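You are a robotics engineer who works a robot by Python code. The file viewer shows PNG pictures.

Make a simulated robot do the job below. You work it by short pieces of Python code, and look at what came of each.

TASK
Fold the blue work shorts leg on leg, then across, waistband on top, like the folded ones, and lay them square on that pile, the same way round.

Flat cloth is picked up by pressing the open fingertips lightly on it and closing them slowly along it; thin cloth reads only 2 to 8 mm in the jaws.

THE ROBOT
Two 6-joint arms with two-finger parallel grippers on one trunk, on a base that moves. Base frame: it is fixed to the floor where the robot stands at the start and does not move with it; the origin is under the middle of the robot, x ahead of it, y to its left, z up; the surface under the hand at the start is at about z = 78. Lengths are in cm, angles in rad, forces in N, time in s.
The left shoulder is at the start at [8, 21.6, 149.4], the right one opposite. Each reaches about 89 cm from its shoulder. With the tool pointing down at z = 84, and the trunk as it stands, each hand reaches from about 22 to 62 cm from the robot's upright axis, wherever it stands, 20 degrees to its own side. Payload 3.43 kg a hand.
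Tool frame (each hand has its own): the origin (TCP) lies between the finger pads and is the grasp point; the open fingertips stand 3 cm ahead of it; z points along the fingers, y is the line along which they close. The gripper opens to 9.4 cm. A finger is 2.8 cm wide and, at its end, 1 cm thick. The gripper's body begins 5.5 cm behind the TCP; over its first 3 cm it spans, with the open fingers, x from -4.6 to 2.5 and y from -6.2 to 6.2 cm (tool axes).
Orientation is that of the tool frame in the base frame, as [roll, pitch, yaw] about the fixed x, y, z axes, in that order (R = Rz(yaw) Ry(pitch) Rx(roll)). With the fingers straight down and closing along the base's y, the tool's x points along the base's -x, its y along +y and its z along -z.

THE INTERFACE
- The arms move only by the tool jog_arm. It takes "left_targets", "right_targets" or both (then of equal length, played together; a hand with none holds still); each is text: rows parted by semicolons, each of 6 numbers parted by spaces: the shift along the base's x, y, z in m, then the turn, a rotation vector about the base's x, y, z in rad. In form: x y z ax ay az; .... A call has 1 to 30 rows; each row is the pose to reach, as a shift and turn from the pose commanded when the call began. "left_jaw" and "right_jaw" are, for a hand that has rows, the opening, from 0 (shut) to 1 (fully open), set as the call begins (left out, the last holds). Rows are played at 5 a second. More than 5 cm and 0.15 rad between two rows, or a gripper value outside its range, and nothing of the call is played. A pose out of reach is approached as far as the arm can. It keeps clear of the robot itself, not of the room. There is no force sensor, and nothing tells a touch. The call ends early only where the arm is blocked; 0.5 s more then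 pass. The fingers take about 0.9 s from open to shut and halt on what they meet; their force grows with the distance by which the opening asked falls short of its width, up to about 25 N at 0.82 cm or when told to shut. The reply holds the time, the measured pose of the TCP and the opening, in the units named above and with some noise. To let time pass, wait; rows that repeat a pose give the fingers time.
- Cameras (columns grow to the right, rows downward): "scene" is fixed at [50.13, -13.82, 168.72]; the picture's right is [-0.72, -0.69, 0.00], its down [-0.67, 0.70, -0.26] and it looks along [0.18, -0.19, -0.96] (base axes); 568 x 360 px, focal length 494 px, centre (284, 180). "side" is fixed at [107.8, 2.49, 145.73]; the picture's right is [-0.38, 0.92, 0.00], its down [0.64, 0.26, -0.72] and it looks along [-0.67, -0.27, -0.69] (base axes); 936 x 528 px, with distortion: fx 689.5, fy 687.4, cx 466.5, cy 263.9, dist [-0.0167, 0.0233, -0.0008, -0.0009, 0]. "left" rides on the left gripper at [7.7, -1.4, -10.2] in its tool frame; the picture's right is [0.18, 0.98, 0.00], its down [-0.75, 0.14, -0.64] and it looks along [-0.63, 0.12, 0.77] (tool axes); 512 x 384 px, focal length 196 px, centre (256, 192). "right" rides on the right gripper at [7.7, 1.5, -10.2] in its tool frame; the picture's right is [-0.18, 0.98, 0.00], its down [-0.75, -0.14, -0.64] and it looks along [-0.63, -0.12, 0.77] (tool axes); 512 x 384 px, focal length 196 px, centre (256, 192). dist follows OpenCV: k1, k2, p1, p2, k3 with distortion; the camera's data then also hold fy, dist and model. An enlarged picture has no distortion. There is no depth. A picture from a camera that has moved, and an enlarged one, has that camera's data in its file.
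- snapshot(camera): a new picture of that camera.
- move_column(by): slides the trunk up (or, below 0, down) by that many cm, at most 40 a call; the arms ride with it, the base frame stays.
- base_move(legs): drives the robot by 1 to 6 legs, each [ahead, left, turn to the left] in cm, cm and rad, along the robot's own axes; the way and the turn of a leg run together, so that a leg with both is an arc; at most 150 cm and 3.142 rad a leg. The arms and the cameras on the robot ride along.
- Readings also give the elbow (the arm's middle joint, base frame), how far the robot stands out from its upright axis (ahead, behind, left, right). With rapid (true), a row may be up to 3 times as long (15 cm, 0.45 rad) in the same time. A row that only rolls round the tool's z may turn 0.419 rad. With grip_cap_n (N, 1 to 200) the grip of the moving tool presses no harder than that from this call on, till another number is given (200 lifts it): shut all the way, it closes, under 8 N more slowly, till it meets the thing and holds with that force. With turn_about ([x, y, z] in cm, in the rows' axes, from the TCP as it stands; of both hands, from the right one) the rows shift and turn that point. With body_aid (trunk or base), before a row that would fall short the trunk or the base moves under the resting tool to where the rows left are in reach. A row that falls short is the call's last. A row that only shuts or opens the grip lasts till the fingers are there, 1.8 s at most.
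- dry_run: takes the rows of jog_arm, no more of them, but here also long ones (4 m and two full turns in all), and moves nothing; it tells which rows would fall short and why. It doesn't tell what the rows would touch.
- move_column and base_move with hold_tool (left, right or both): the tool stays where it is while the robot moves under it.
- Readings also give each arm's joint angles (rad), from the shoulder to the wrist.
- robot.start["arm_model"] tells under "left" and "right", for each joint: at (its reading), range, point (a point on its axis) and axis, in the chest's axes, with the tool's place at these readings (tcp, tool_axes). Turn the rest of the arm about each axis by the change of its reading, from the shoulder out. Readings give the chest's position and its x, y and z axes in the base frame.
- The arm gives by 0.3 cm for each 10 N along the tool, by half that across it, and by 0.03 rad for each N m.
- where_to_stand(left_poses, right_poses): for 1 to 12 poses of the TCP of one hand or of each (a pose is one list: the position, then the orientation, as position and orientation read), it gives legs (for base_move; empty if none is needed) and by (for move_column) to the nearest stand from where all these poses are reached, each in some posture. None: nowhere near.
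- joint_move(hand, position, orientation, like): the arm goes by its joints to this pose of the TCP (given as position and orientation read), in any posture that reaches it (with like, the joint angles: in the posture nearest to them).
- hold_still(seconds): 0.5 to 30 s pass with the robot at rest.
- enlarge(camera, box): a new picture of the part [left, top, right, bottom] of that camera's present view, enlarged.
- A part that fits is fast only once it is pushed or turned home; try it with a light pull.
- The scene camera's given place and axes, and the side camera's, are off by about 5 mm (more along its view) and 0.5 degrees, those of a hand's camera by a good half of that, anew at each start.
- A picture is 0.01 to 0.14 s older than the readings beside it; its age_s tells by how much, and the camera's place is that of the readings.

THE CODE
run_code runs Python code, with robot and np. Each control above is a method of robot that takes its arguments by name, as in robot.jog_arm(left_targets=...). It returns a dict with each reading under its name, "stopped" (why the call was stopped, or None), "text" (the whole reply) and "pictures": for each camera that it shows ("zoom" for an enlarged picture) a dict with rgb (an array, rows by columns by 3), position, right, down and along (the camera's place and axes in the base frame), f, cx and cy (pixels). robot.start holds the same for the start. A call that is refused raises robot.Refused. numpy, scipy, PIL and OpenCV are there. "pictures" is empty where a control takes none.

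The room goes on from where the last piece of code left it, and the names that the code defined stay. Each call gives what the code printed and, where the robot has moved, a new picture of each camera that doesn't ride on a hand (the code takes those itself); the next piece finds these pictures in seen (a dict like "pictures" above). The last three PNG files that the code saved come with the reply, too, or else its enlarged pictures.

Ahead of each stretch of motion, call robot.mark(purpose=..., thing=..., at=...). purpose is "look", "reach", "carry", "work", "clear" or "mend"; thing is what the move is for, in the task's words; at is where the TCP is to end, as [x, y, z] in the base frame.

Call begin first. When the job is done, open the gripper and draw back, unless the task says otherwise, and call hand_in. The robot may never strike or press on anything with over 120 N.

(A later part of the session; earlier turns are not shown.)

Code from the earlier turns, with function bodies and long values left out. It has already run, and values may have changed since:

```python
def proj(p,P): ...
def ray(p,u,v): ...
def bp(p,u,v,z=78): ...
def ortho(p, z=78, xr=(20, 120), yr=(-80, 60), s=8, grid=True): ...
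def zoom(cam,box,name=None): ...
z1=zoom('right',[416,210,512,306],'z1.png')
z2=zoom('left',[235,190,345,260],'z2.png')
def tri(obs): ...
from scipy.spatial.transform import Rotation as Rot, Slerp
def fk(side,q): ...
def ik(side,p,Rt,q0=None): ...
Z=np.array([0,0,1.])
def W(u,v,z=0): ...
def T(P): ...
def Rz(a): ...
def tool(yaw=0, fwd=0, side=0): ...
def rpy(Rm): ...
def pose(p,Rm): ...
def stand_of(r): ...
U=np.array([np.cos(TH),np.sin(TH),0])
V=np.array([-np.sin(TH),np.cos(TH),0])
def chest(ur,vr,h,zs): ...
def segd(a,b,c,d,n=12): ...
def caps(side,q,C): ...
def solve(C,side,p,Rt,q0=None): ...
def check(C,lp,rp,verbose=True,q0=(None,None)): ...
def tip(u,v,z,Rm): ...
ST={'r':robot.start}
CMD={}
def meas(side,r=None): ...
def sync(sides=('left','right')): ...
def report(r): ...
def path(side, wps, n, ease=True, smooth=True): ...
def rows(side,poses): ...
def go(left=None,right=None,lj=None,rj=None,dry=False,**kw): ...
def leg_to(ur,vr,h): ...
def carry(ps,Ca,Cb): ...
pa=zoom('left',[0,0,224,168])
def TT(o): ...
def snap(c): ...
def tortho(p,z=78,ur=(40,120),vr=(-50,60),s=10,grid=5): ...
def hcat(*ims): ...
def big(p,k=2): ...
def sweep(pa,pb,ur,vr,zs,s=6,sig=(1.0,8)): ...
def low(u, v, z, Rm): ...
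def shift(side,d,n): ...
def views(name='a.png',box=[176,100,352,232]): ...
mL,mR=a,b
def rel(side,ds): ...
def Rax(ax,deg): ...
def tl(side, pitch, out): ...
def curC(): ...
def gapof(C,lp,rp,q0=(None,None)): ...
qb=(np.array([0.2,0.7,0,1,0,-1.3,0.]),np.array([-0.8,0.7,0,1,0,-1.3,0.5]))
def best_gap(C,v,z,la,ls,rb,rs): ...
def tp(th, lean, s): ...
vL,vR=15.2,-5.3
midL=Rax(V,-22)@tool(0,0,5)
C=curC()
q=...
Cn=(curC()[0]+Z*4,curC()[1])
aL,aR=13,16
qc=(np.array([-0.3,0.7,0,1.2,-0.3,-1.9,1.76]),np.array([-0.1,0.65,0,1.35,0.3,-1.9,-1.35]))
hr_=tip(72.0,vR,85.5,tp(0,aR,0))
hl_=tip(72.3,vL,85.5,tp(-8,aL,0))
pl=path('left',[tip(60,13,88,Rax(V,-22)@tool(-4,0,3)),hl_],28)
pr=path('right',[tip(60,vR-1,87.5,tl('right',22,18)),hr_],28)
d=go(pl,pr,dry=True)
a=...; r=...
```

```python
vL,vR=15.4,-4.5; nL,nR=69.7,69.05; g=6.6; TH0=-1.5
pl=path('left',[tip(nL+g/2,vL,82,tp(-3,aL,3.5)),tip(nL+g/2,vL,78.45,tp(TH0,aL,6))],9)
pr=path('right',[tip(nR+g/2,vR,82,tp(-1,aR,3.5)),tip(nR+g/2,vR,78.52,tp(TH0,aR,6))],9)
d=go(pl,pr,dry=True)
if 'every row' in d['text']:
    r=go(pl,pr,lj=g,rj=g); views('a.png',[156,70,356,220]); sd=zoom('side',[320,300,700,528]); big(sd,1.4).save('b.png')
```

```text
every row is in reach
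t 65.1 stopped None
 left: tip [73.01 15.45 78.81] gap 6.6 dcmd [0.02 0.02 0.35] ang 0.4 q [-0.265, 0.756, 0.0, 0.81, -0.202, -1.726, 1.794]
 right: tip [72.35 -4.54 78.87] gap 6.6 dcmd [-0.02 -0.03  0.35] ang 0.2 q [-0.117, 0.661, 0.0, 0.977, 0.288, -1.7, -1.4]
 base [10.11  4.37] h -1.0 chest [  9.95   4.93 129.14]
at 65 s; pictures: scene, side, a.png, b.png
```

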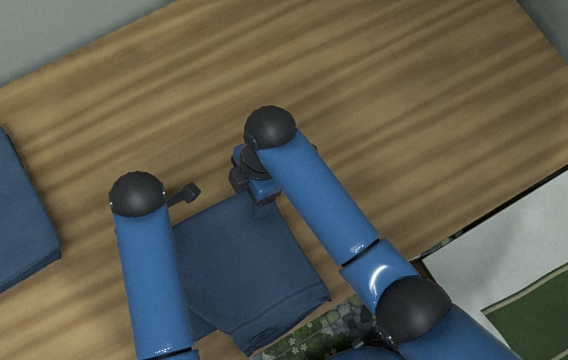

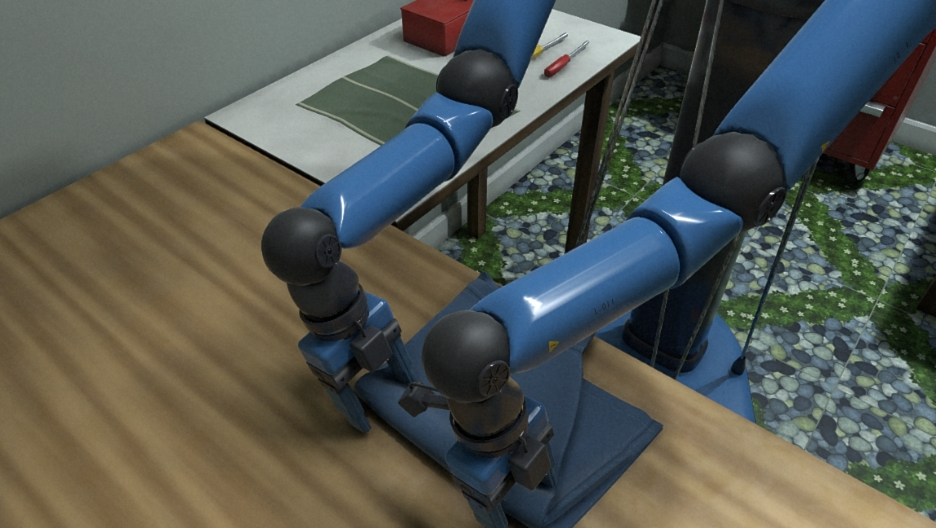

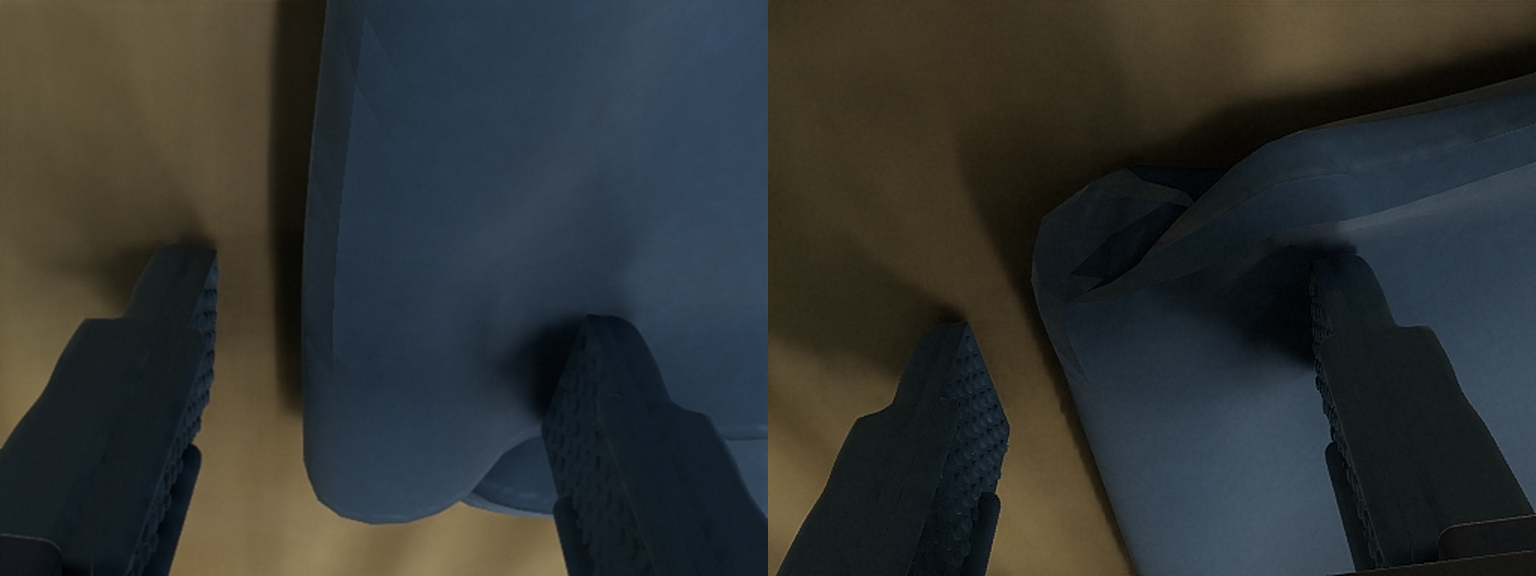

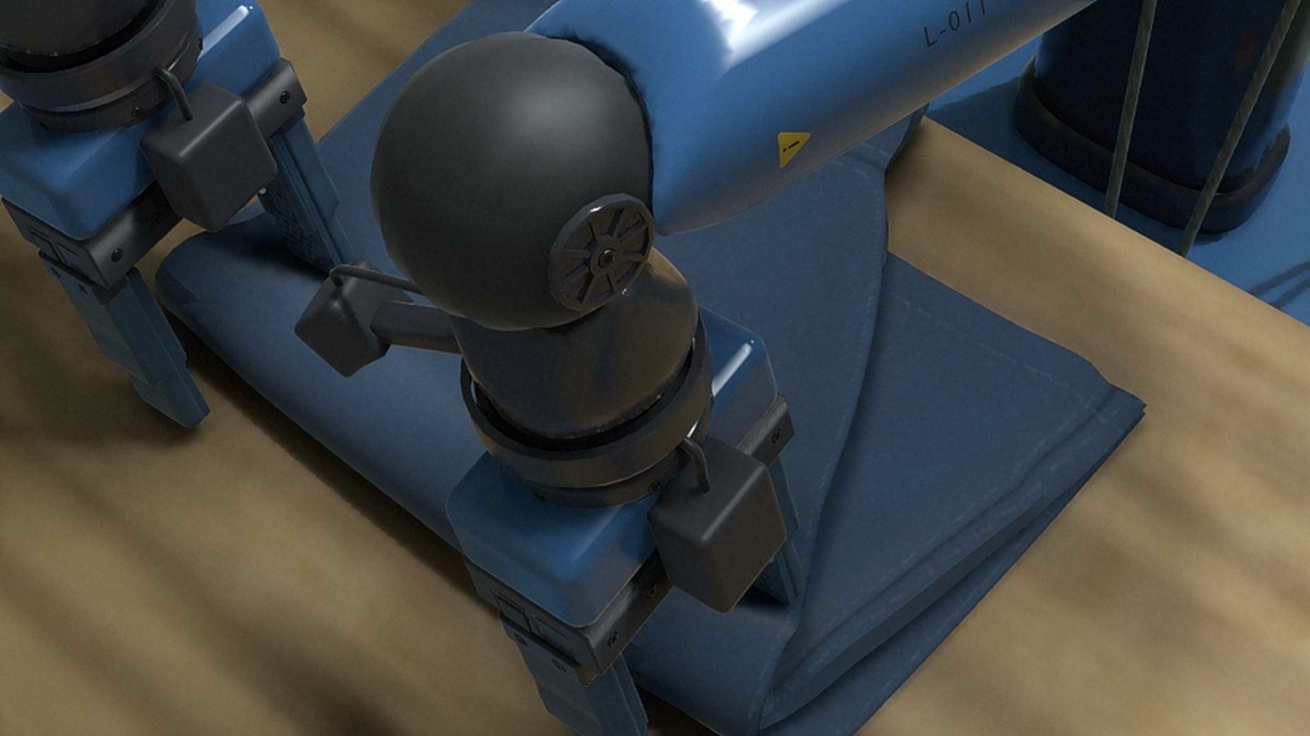

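```python
def pinchpose(side,g,s=6):
    n,v,a=(nL,vL,aL) if side=='left' else (nR,vR,aR)
    return tip(n+g/2,v,78.52+1.4*np.sin(np.radians(a))-(g/2+0.3)*np.sin(np.radians(s)),tp(TH0,a,s))
for g in [5.2,4.0,2.9]:
    r=go(path('left',[pinchpose('left',g)],2,ease=False),path('right',[pinchpose('right',g)],2,ease=False),lj=g,rj=g)
views('a.png',[156,70,356,220]); sd=zoom('side',[320,300,700,528]); big(sd,1.4).save('b.png')
```

```text
t 67.3 stopped None
 left: tip [72.34 15.41 78.83] gap 5.21 dcmd [ 0.05 -0.02  0.29] ang 0.3 q [-0.267, 0.724, 0.0, 0.873, -0.199, -1.756, 1.791]
 right: tip [71.68 -4.55 78.86] gap 5.5 dcmd [-0.   -0.05  0.26] ang 0.5 q [-0.115, 0.63, 0.0, 1.033, 0.293, -1.719, -1.386]
 base [10.13  4.36] h -1.0 chest [ 10.02   4.92 129.12]
t 68.6 stopped None
 left: tip [71.74 15.41 78.89] gap 4.03 dcmd [ 0.06 -0.01  0.29] ang 0.4 q [-0.271, 0.7, 0.0, 0.918, -0.197, -1.778, 1.789]
 right: tip [71.09 -4.5  78.91] gap 4.27 dcmd [ 0.03 -0.01  0.25] ang 0.3 q [-0.117, 0.611, 0.0, 1.07, 0.295, -1.737, -1.384]
 base [10.12  4.37] h -1.0 chest [ 10.01   4.92 129.12]
t 69.7 stopped None
 left: tip [71.31 15.36 78.97] gap 2.97 dcmd [ 0.14 -0.08  0.32] ang 0.3 q [-0.272, 0.679, 0.0, 0.962, -0.195, -1.796, 1.787]
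 right: tip [70.63 -4.5  79.02] gap 2.97 dcmd [ 0.1  -0.04  0.3 ] ang 0.4 q [-0.119, 0.592, 0.0, 1.107, 0.297, -1.751, -1.381]
 base [10.13  4.36] h -1.0 chest [ 10.05   4.91 129.12]
at 70 s; pictures: scene, side, a.png, b.png
```

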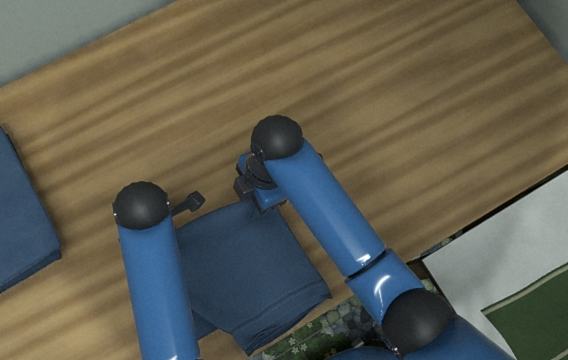

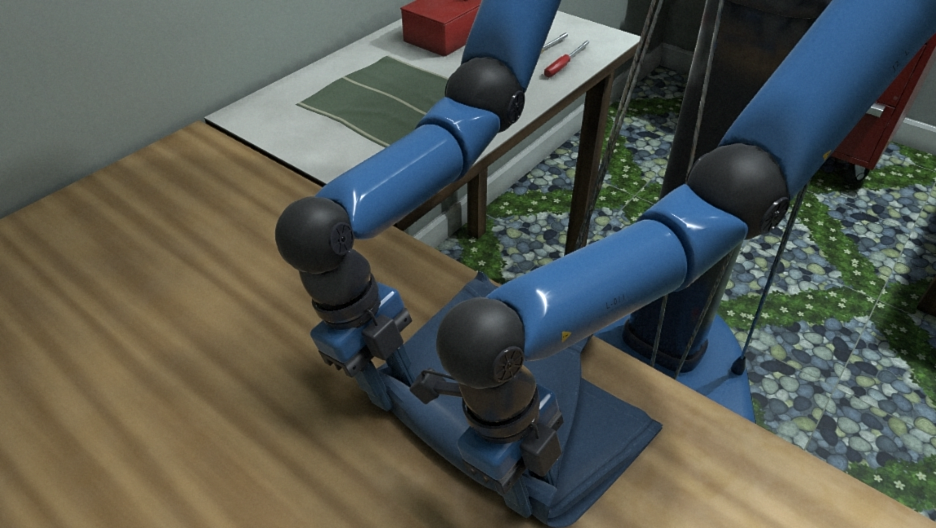

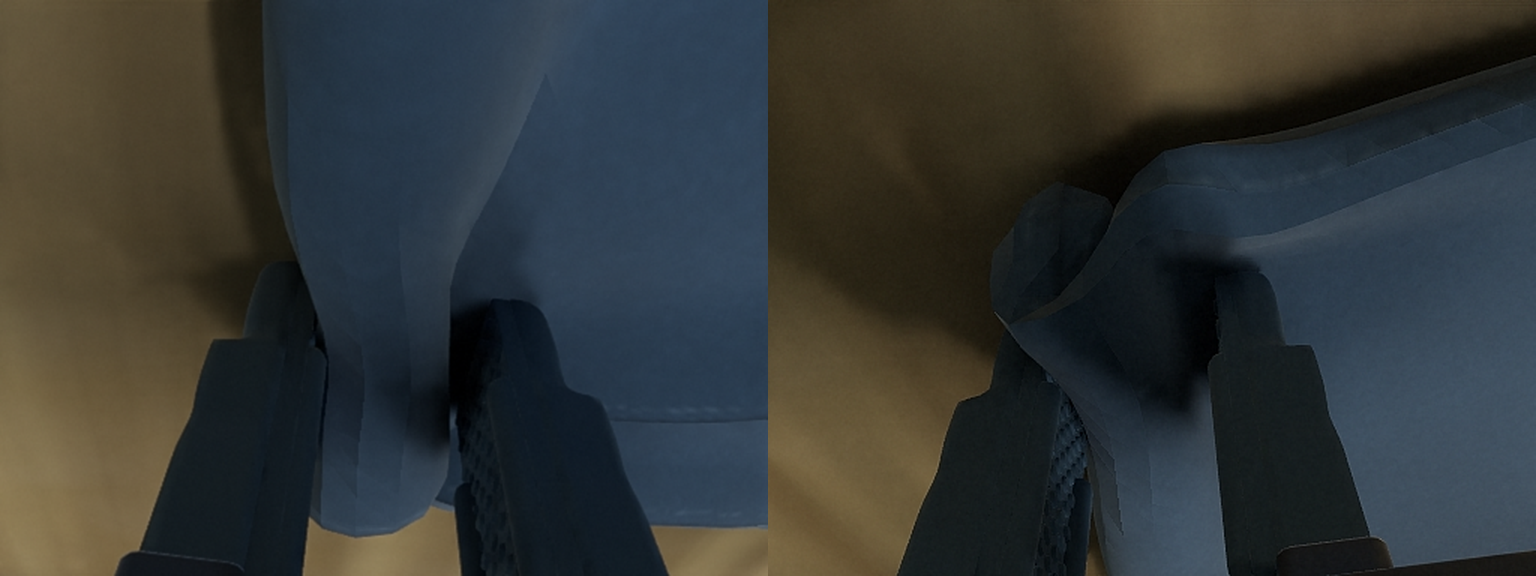

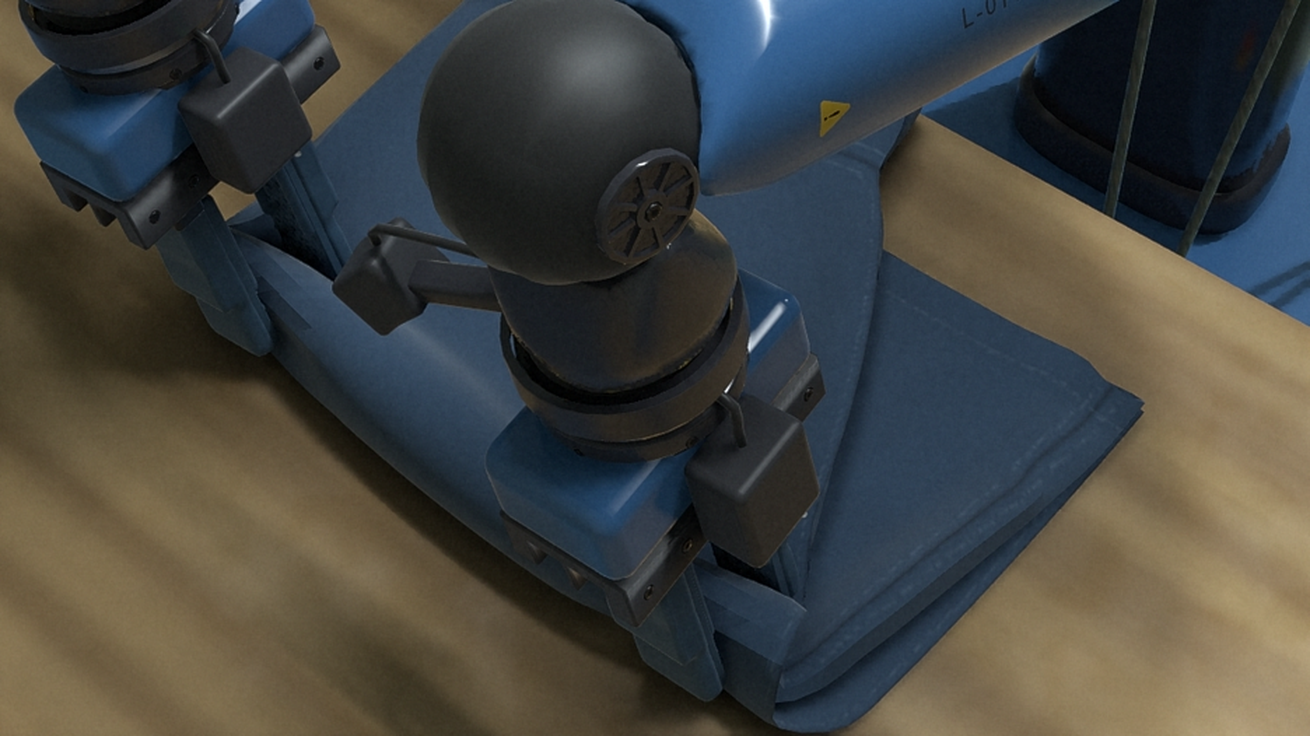

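```python
r=go(path('left',[pinchpose('left',1.4)],3,ease=False),path('right',[pinchpose('right',1.4)],3,ease=False),lj=0,rj=0,grip_cap_n=22)
views('a.png',[156,70,356,220]); sd=zoom('side',[320,300,700,528]); big(sd,1.4).save('b.png')
S3=(31,30,-1,135); C3=chest(*S3)
q=qb
for v,z,ls,rs,dl in [(60,106,-33,50,1.5),(57,102.5,-31,50,1.5),(51,97,-24,48,1.3),(45,93.5,-17,44,1),(39,88.5,-10,40,0.6),(33.5,83,-3,35,0)]:
    print(v,z,end=' '); q=check(C3,tip(104.4,v+dl,z,tool(0,20,ls)),tip(84.5,v-dl,z,tool(0,13,rs)),q0=q)
```

```text
t 70.8 stopped None
 left: tip [70.58 15.36 79.16] gap 1.43 dcmd [ 0.16 -0.08  0.43] ang 0.2 q [-0.276, 0.651, 0.0, 1.016, -0.195, -1.82, 1.789]
 right: tip [69.86 -4.47 79.24] gap 1.56 dcmd [ 0.1  -0.    0.44] ang 0.4 q [-0.12, 0.567, 0.0, 1.154, 0.298, -1.773, -1.372]
 base [10.12  4.37] h -1.0 chest [  9.96   4.93 129.14]
60 106 L err 0.0 m 0.24 q[ 0.39  0.89  1.09  0.66 -1.76 -0.06] elz 115| R err 0.0 m 0.65 q[-0.69  0.59  1.54  0.47 -1.36  0.87] elz 107| gap 4.8
57 102.5 L err 0.0 m 0.30 q[ 0.33  0.82  1.13  0.61 -1.71 -0.05] elz 113| R err 0.0 m 0.68 q[-0.65  0.5   1.57  0.51 -1.33  0.81] elz 105| gap 5.6
51 97 L err 0.0 m 0.41 q[ 0.19  0.72  1.19  0.45 -1.6  -0.01] elz 110| R err 0.0 m 0.69 q[-0.56  0.38  1.61  0.55 -1.32  0.69] elz 103| gap 6.0
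45 93.5 L err 0.0 m 0.50 q[ 0.04  0.68  1.19  0.29 -1.51  0.07] elz 109| R err 0.0 m 0.64 q[-0.47  0.3   1.65  0.55 -1.37  0.6 ] elz 102| gap 5.6
39 88.5 L err 0.0 m 0.66 q[-0.12  0.68  1.04  0.12 -1.35  0.17] elz 109| R err 0.0 m 0.64 q[-0.38  0.23  1.63  0.54 -1.37  0.47] elz 101| gap 5.6
33.5 83 L err 0.0 m 0.65 q[-0.27  0.78  0.68 -0.05 -1.12  0.31] elz 112| R err 0.0 m 0.68 q[-0.31  0.19  1.55  0.51 -1.33  0.34] elz 100| gap 4.7
at 71 s; pictures: scene, side, a.png, b.png
```

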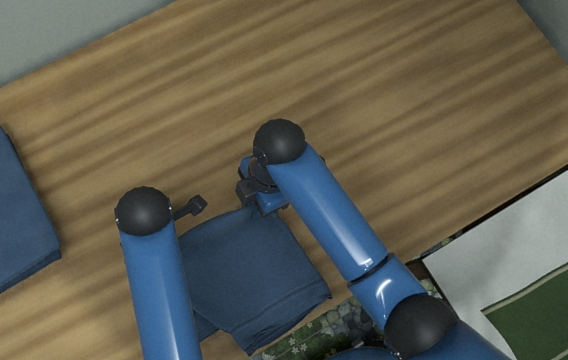

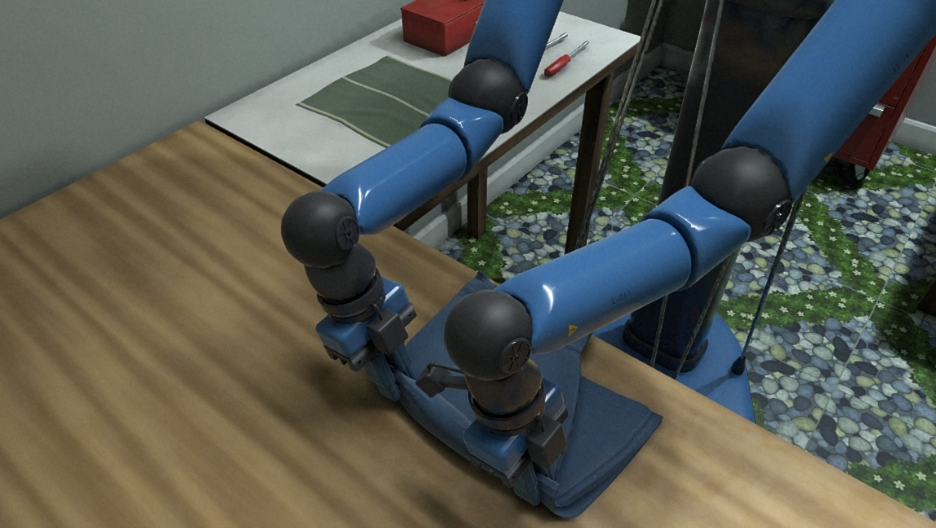

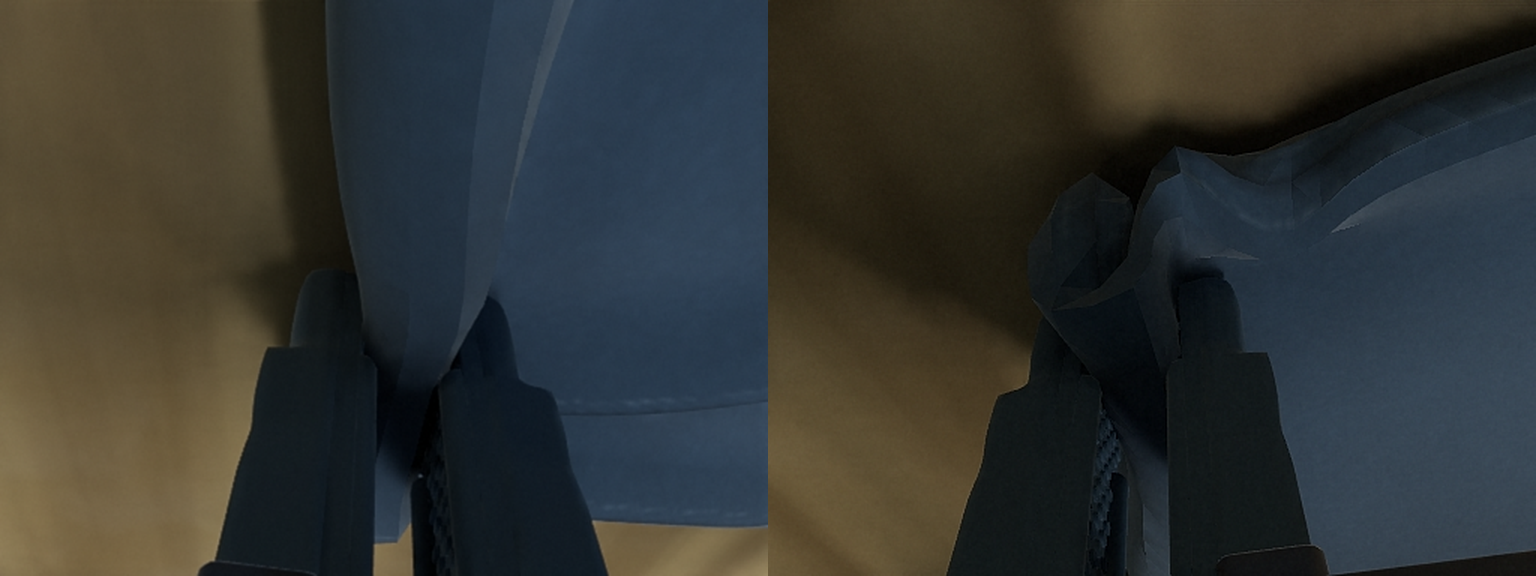

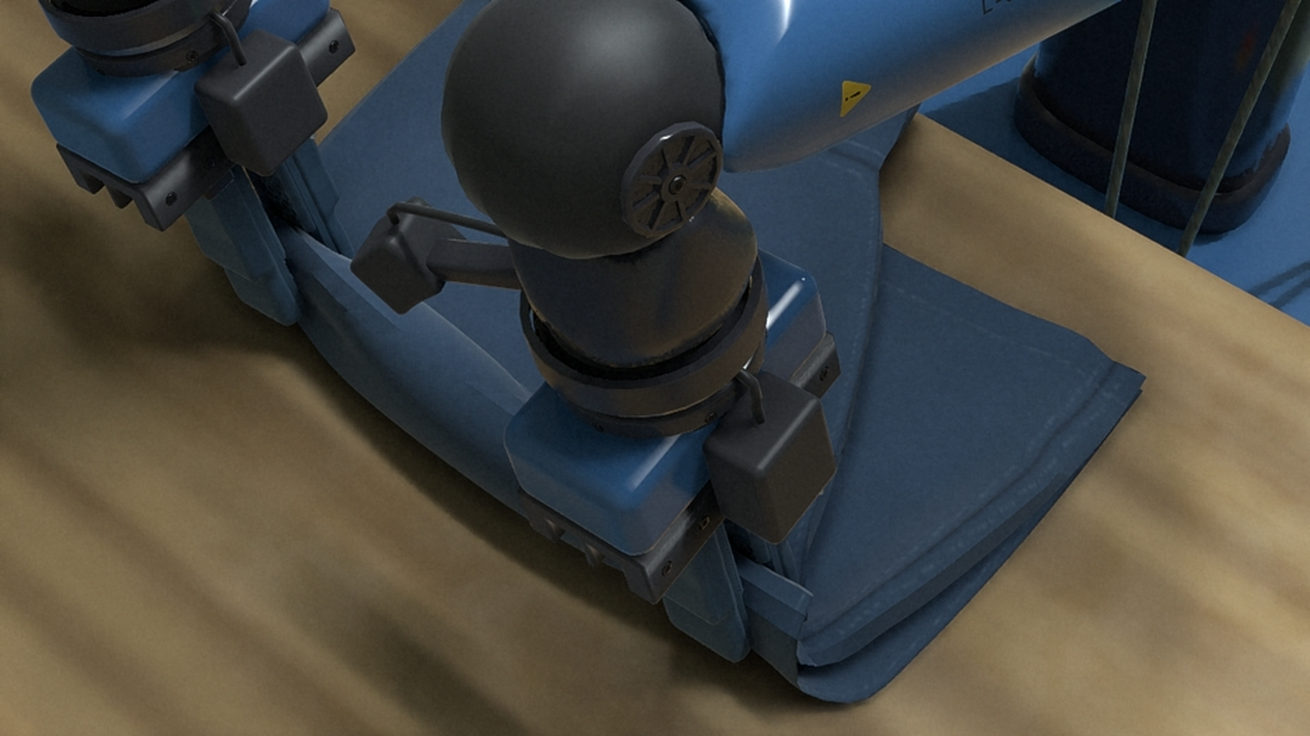

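```python
hovL=a
scz=zoom('scene',[0,110,120,300])
ims=[tortho(p,80.6,(74,116),(24,62),16,2) for p in (scz,pa,z1)]
hcat(*ims).save('a.png')
ims=[tortho(p,80.6,(74,116),(24,62),16,2) for p in (hovL,mR,z2)]
hcat(*ims).save('b.png')
print([T(p['position']) for p in (scz,pa,z1,hovL,mR,z2)])
```

```text
[array([ 52.  ,   0.26, 168.72]), array([ 57.01,  34.97, 112.74]), array([ 48.38, -32.5 , 109.34]), array([72.33,  4.59, 96.56]), array([ 44.75,   4.67, 103.04]), array([ 43.9 ,  12.08, 117.79])]
at 71 s; pictures: a.png, b.png
```

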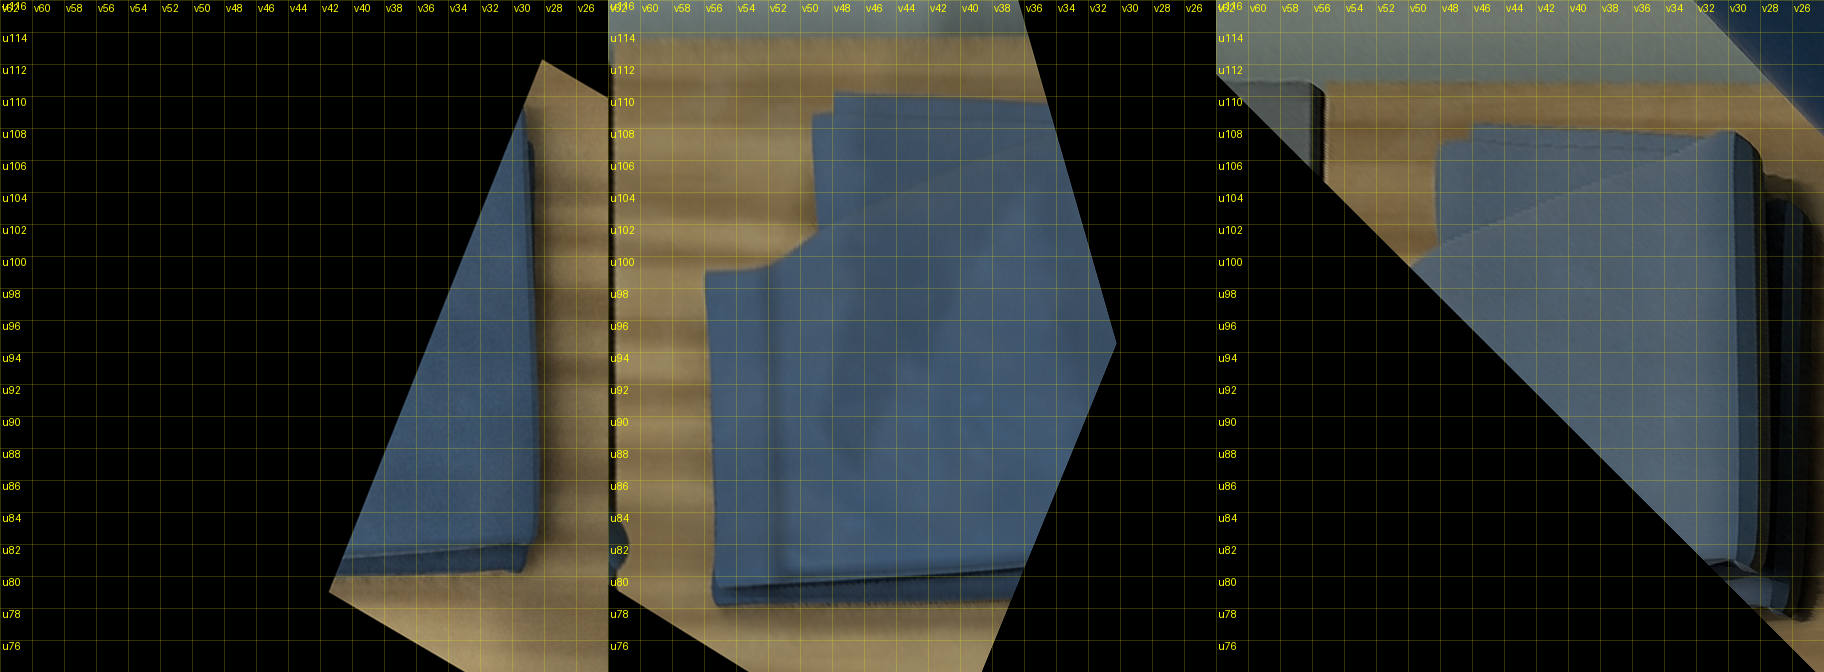

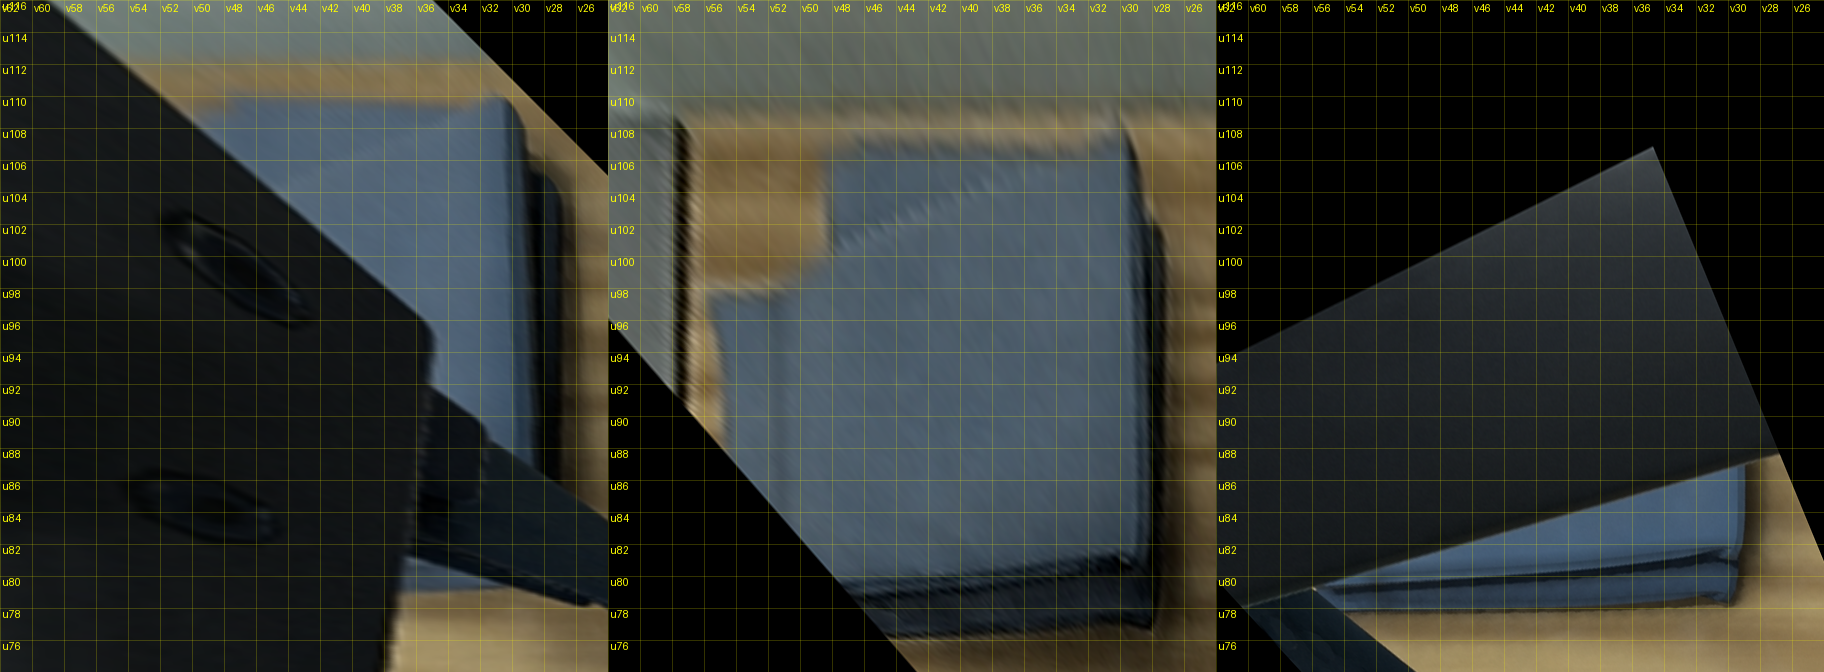

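```python
robot.mark(purpose="carry",thing="folded blue work shorts onto the pile",at=[float(x) for x in W(104.5,34,86)])
r=robot.move_column(by=6.0); ST['r']=r; sync(); report(r)
HS=9.93
def pk(cu,cv,z,th,sL,sR,aL_=13,aR_=16,dl=0):
    dirv=Rz(np.radians(th))@V; out=Rz(np.radians(th))@U   # out: from the packet towards its fold
    c=W(cu,cv,z); RL=tp(th,aL_,sL); RR_=tp(th,aR_,sR)
    return (c+HS*dirv-dl*out-3*RL[:,2],RL),(c-HS*dirv+dl*out-3*RR_[:,2],RR_)
wp=[pk(68,5.5,95,-2,-12,-10,14,16),pk(68,7,104,-4,-24,-20,15,16)]
pl=path('left',[w[0] for w in wp],11); pr=path('right',[w[1] for w in wp],11)
d=go(pl,pr,dry=True)
if 'every row' in d['text'] and min(r['left_finger_gap'],r['right_finger_gap'])>0.6:
    r=go(pl,pr)
    a=snap('left'); b=snap('right'); hcat(big(a,1.5),big(b,1.5)).save('a.png')
```

```text
t 72.1 stopped None
 left: tip [70.39 15.41 84.65] gap 0.95 dcmd [0. 0. 0.] ang 0.0 q [-0.279, 0.644, 0.0, 1.012, -0.204, -1.819, 1.794]
 right: tip [69.78 -4.53 84.8 ] gap 1.32 dcmd [0. 0. 0.] ang 0.0 q [-0.12, 0.564, 0.0, 1.15, 0.295, -1.77, -1.372]
 base [10.11  4.37] h -1.0 chest [ 10.15   4.91 135.1 ]
left hand would fall short: row 11 (row 11: joint 5 at its end (1 is at the shoulder); short by 1.3 cm and 0.017 rad; the last pose is in reach with the trunk moved by 5.0 cm; with body_aid the robot looks for a place from which the rows are in reach)
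at 72 s; pictures: scene, side
```

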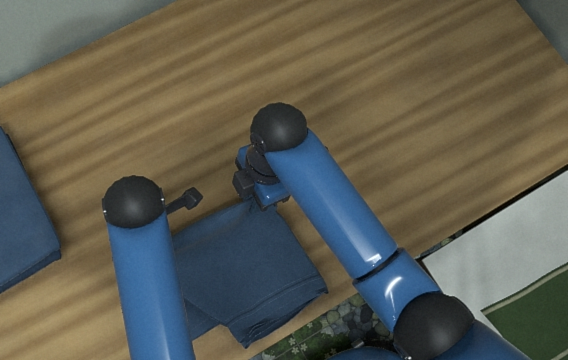

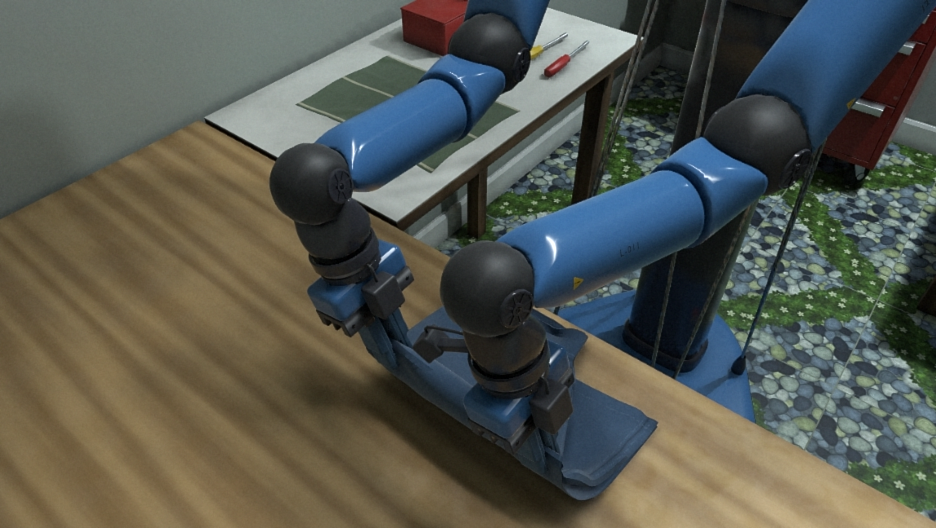

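```python
views('a.png',[156,50,356,200]); sd=zoom('side',[320,280,700,528]); big(sd,1.4).save('b.png')
C=curC(); q=(np.array(ST['r']['left_joint angles']),np.array(ST['r']['right_joint angles']))
wp=[pk(70,5.5,95,-2,-12,-8,13,16),pk(72,8,104,-6,-24,-16,14,16),pk(74,15,106,-30,-30,0,16,18,0.5),pk(74,25,106,-60,-32,25,18,17,1.0),pk(73.6,35,106,-89.3,-33,50,20,13,1.5)]
for w in wp: q=check(C,w[0],w[1],q0=q)
```

```text
L err 0.0 m 0.07 q[-0.31  0.49  1.6  -0.3  -1.94  1.76] elz 105| R err 0.0 m 0.10 q[-0.14  0.47  1.64  0.27 -1.91 -1.32] elz 104| gap 4.7
L err 0.0 m 0.06 q[-0.27  0.52  1.82 -0.34 -1.95  1.62] elz 105| R err 0.0 m 0.01 q[-0.21  0.55  1.8   0.2  -1.99 -1.19] elz 106| gap 4.6
L err 0.0 m 0.25 q[-0.04  0.54  1.8  -0.03 -1.76  1.16] elz 106| R err 1.6 m 0.00 q[-0.35  0.64  1.68  0.24 -2.01 -0.58] elz 108| gap 5.8
L err 0.0 m 0.31 q[ 0.23  0.66  1.56  0.4  -1.7   0.56] elz 109| R err 0.0 m 0.10 q[-0.49  0.68  1.56  0.46 -1.91  0.25] elz 109| gap 8.2
L err 0.0 m 0.25 q[ 0.39  0.89  1.09  0.66 -1.76 -0.05] elz 115| R err 0.0 m 0.65 q[-0.69  0.59  1.54  0.48 -1.36  0.86] elz 107| gap 5.0
at 72 s; pictures: a.png, b.png
```

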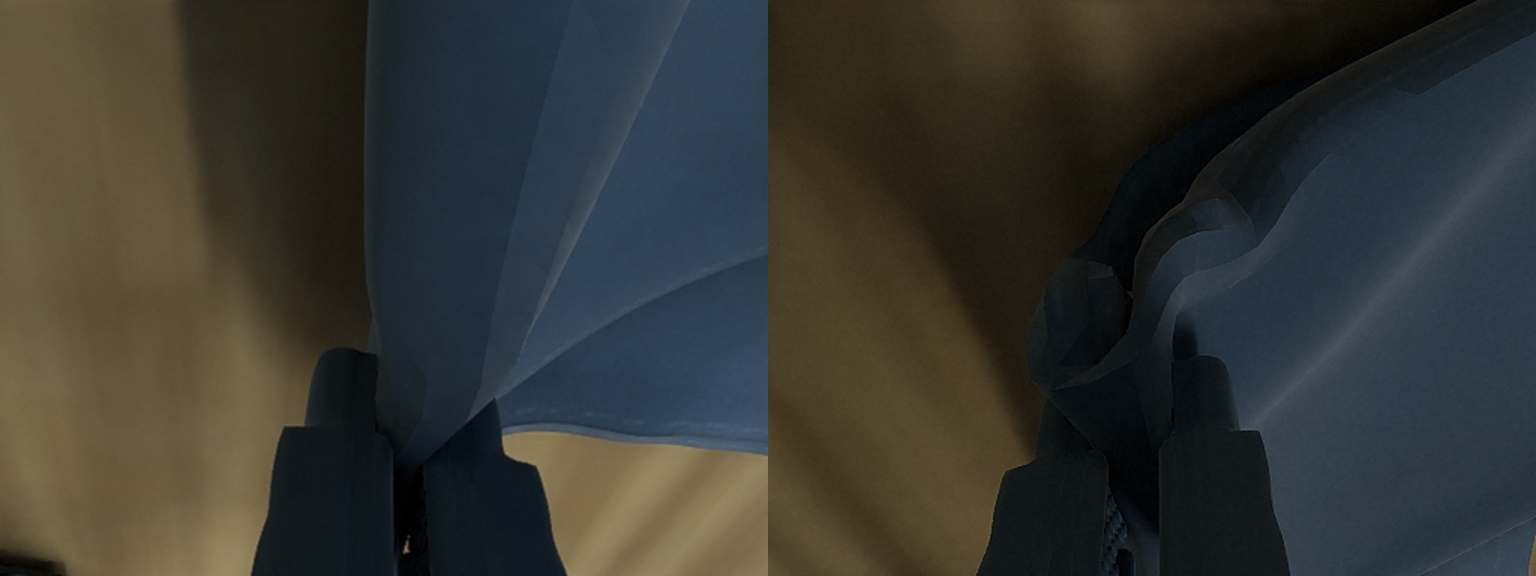

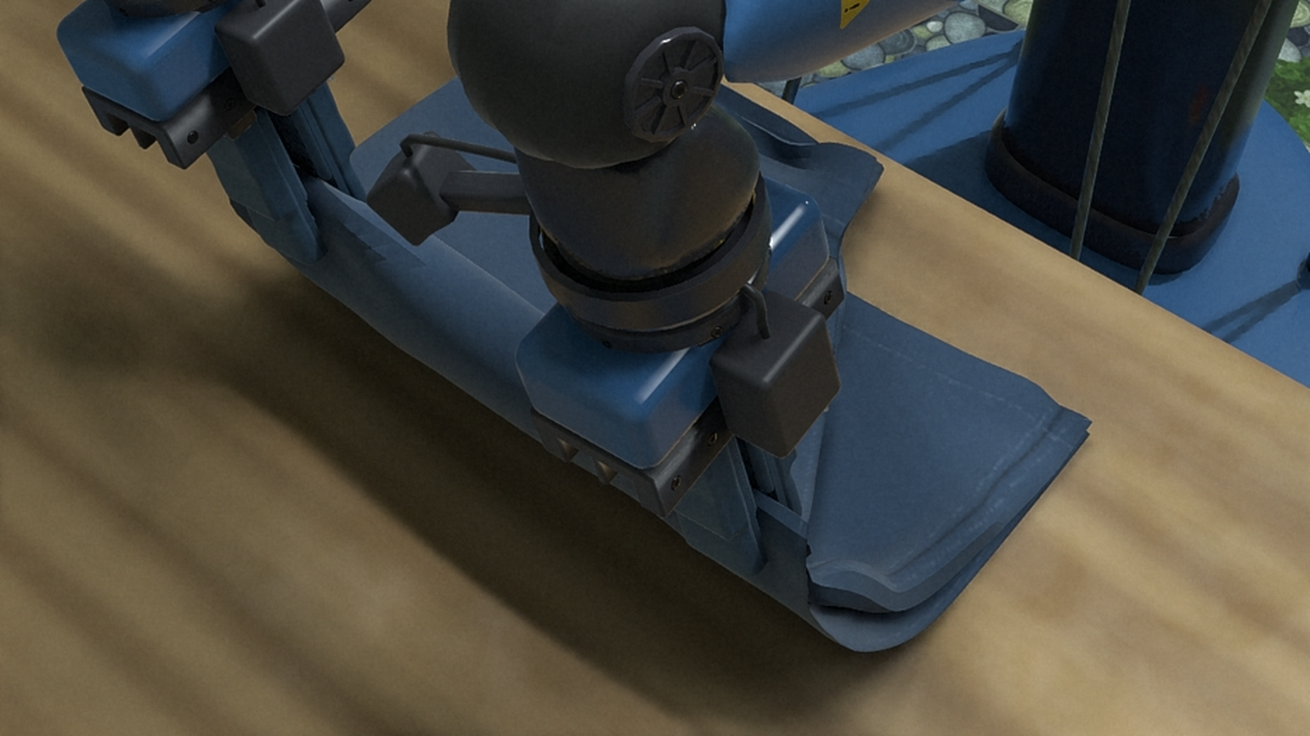

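```python
wp=[pk(70,5.5,95,-2,-12,-9,13,16),pk(72.5,8,104,-6,-24,-18,14,17)]
pl=path('left',[w[0] for w in wp],11); pr=path('right',[w[1] for w in wp],11)
d=go(pl,pr,dry=True)
if 'every row' in d['text']:
    r=go(pl,pr)
    a=snap('left'); b=snap('right'); hcat(big(a,1.5),big(b,1.5)).save('a.png')
    sd=zoom('side',[200,100,800,528]); big(sd,1.4).save('b.png')
```

```text
every row is in reach
t 74.6 stopped None
 left: tip [ 73.62  17.89 104.11] gap 0.9 dcmd [ 0.09 -0.    0.11] ang 0.3 q [-0.265, 0.534, 0.0, 1.796, -0.332, -1.941, 1.614]
 right: tip [ 71.48  -1.84 104.08] gap 1.28 dcmd [0.03 0.03 0.08] ang 0.4 q [-0.204, 0.536, 0.0, 1.815, 0.213, -1.957, -1.199]
 base [10.11  4.37] h -1.0 chest [ 10.16   4.95 135.09]
at 76 s; pictures: scene, side, a.png, b.png
```

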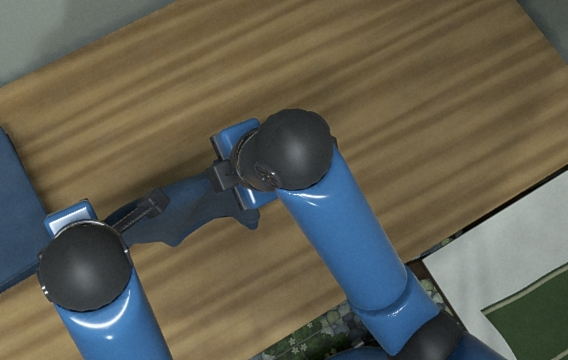

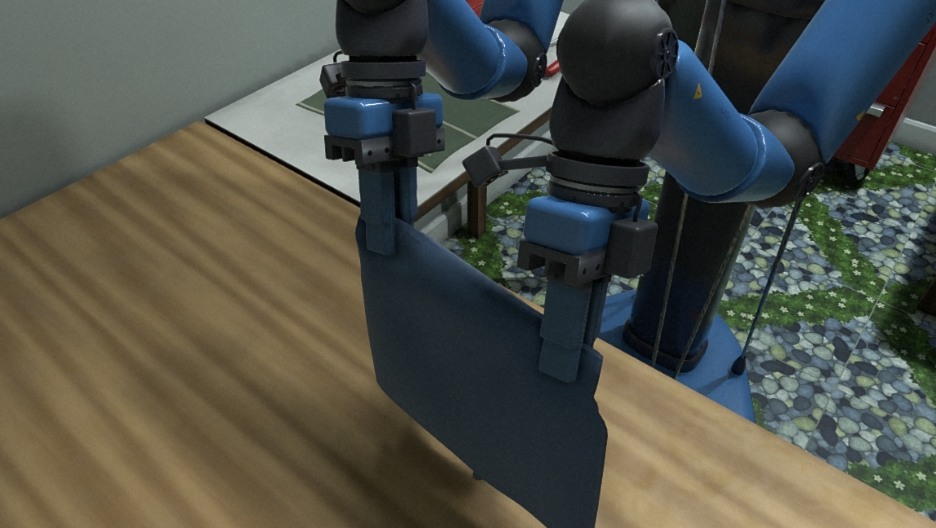

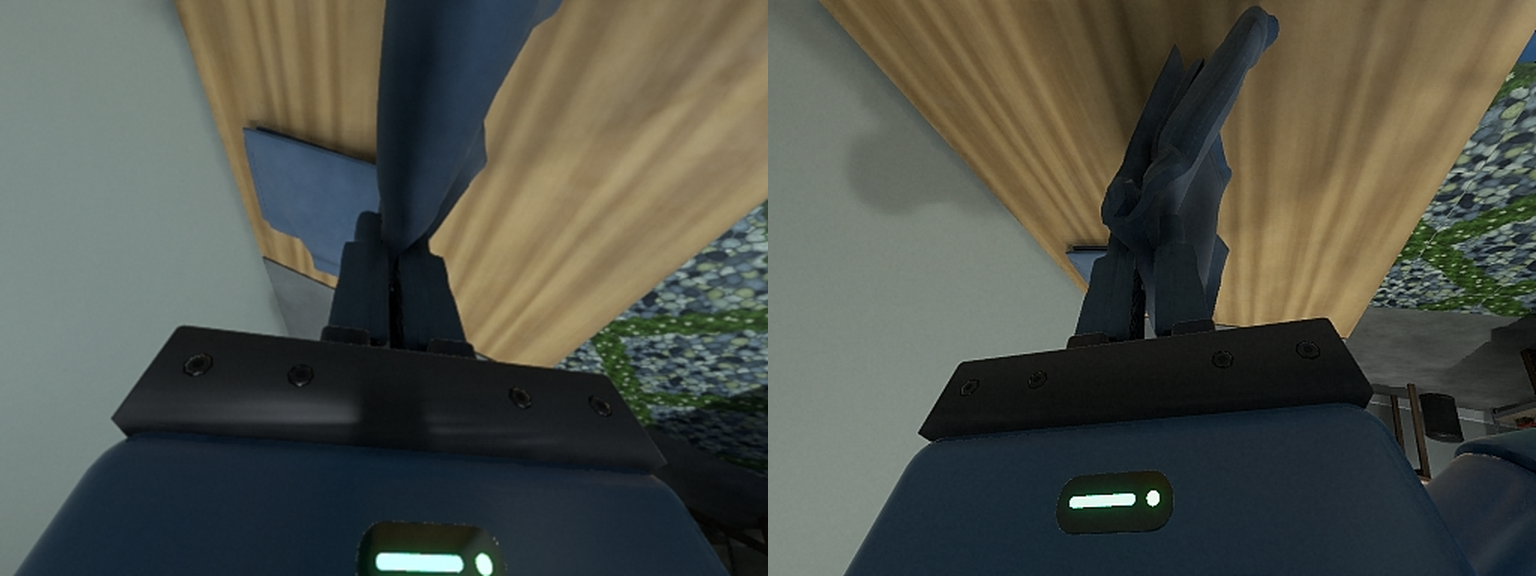

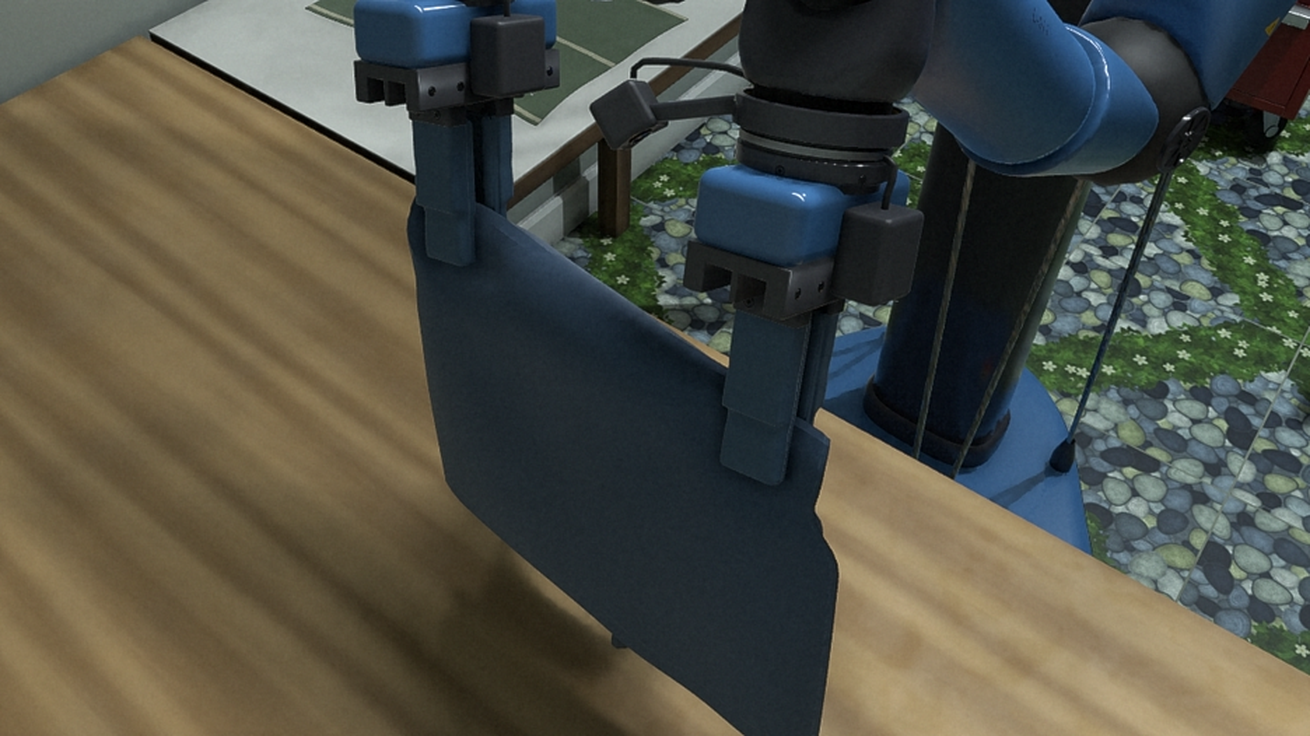

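```python
S_=seen['scene']
print('hem inner',TT([(sd,446/1.4,480/1.4),(b,(1176-768)/1.5,45/1.5)]))
print('waist centre',TT([(S_,255,228),(b,(1276-768)/1.5,25/1.5)]))
print('waist outer',TT([(S_,173,246),(sd,622/1.4,647/1.4)]))
def bpu(p,x,y,u):
    d=ray(p,x,y); return T(p['position']+d*(u-p['position']@U)/(d@U))
for x,y in [(446,480),(520,555),(620,635),(745,735)]:
    print([bpu(sd,x/1.4,y/1.4,u).tolist() for u in (72.5,73.5,74.5)])
az=zoom('left',[140,60,300,180]); bz=zoom('right',[200,0,400,150]); hcat(big(az,1.5),big(bz,1.5)).save('a.png')
tortho(az,80.6,(74,116),(24,62),16,2).save('b.png')
```

```text
hem inner (array([73.62, -3.8 , 85.35]), [0.17, 0.17])
waist centre (array([66.74, -2.88, 83.57]), [0.35, 0.35])
waist outer (array([72.83, 10.82, 79.65]), [0.78, 0.78])
[[72.5, -4.87, 83.32], [73.5, -3.68, 85.36], [74.5, -2.49, 87.4]]
[[72.5, 1.32, 80.46], [73.5, 2.31, 82.59], [74.5, 3.3, 84.72]]
[[72.5, 9.45, 79.26], [73.5, 10.17, 81.43], [74.5, 10.89, 83.6]]
[[72.5, 18.8, 77.88], [73.5, 19.22, 80.1], [74.5, 19.64, 82.32]]
at 78 s; pictures: a.png, b.png
```

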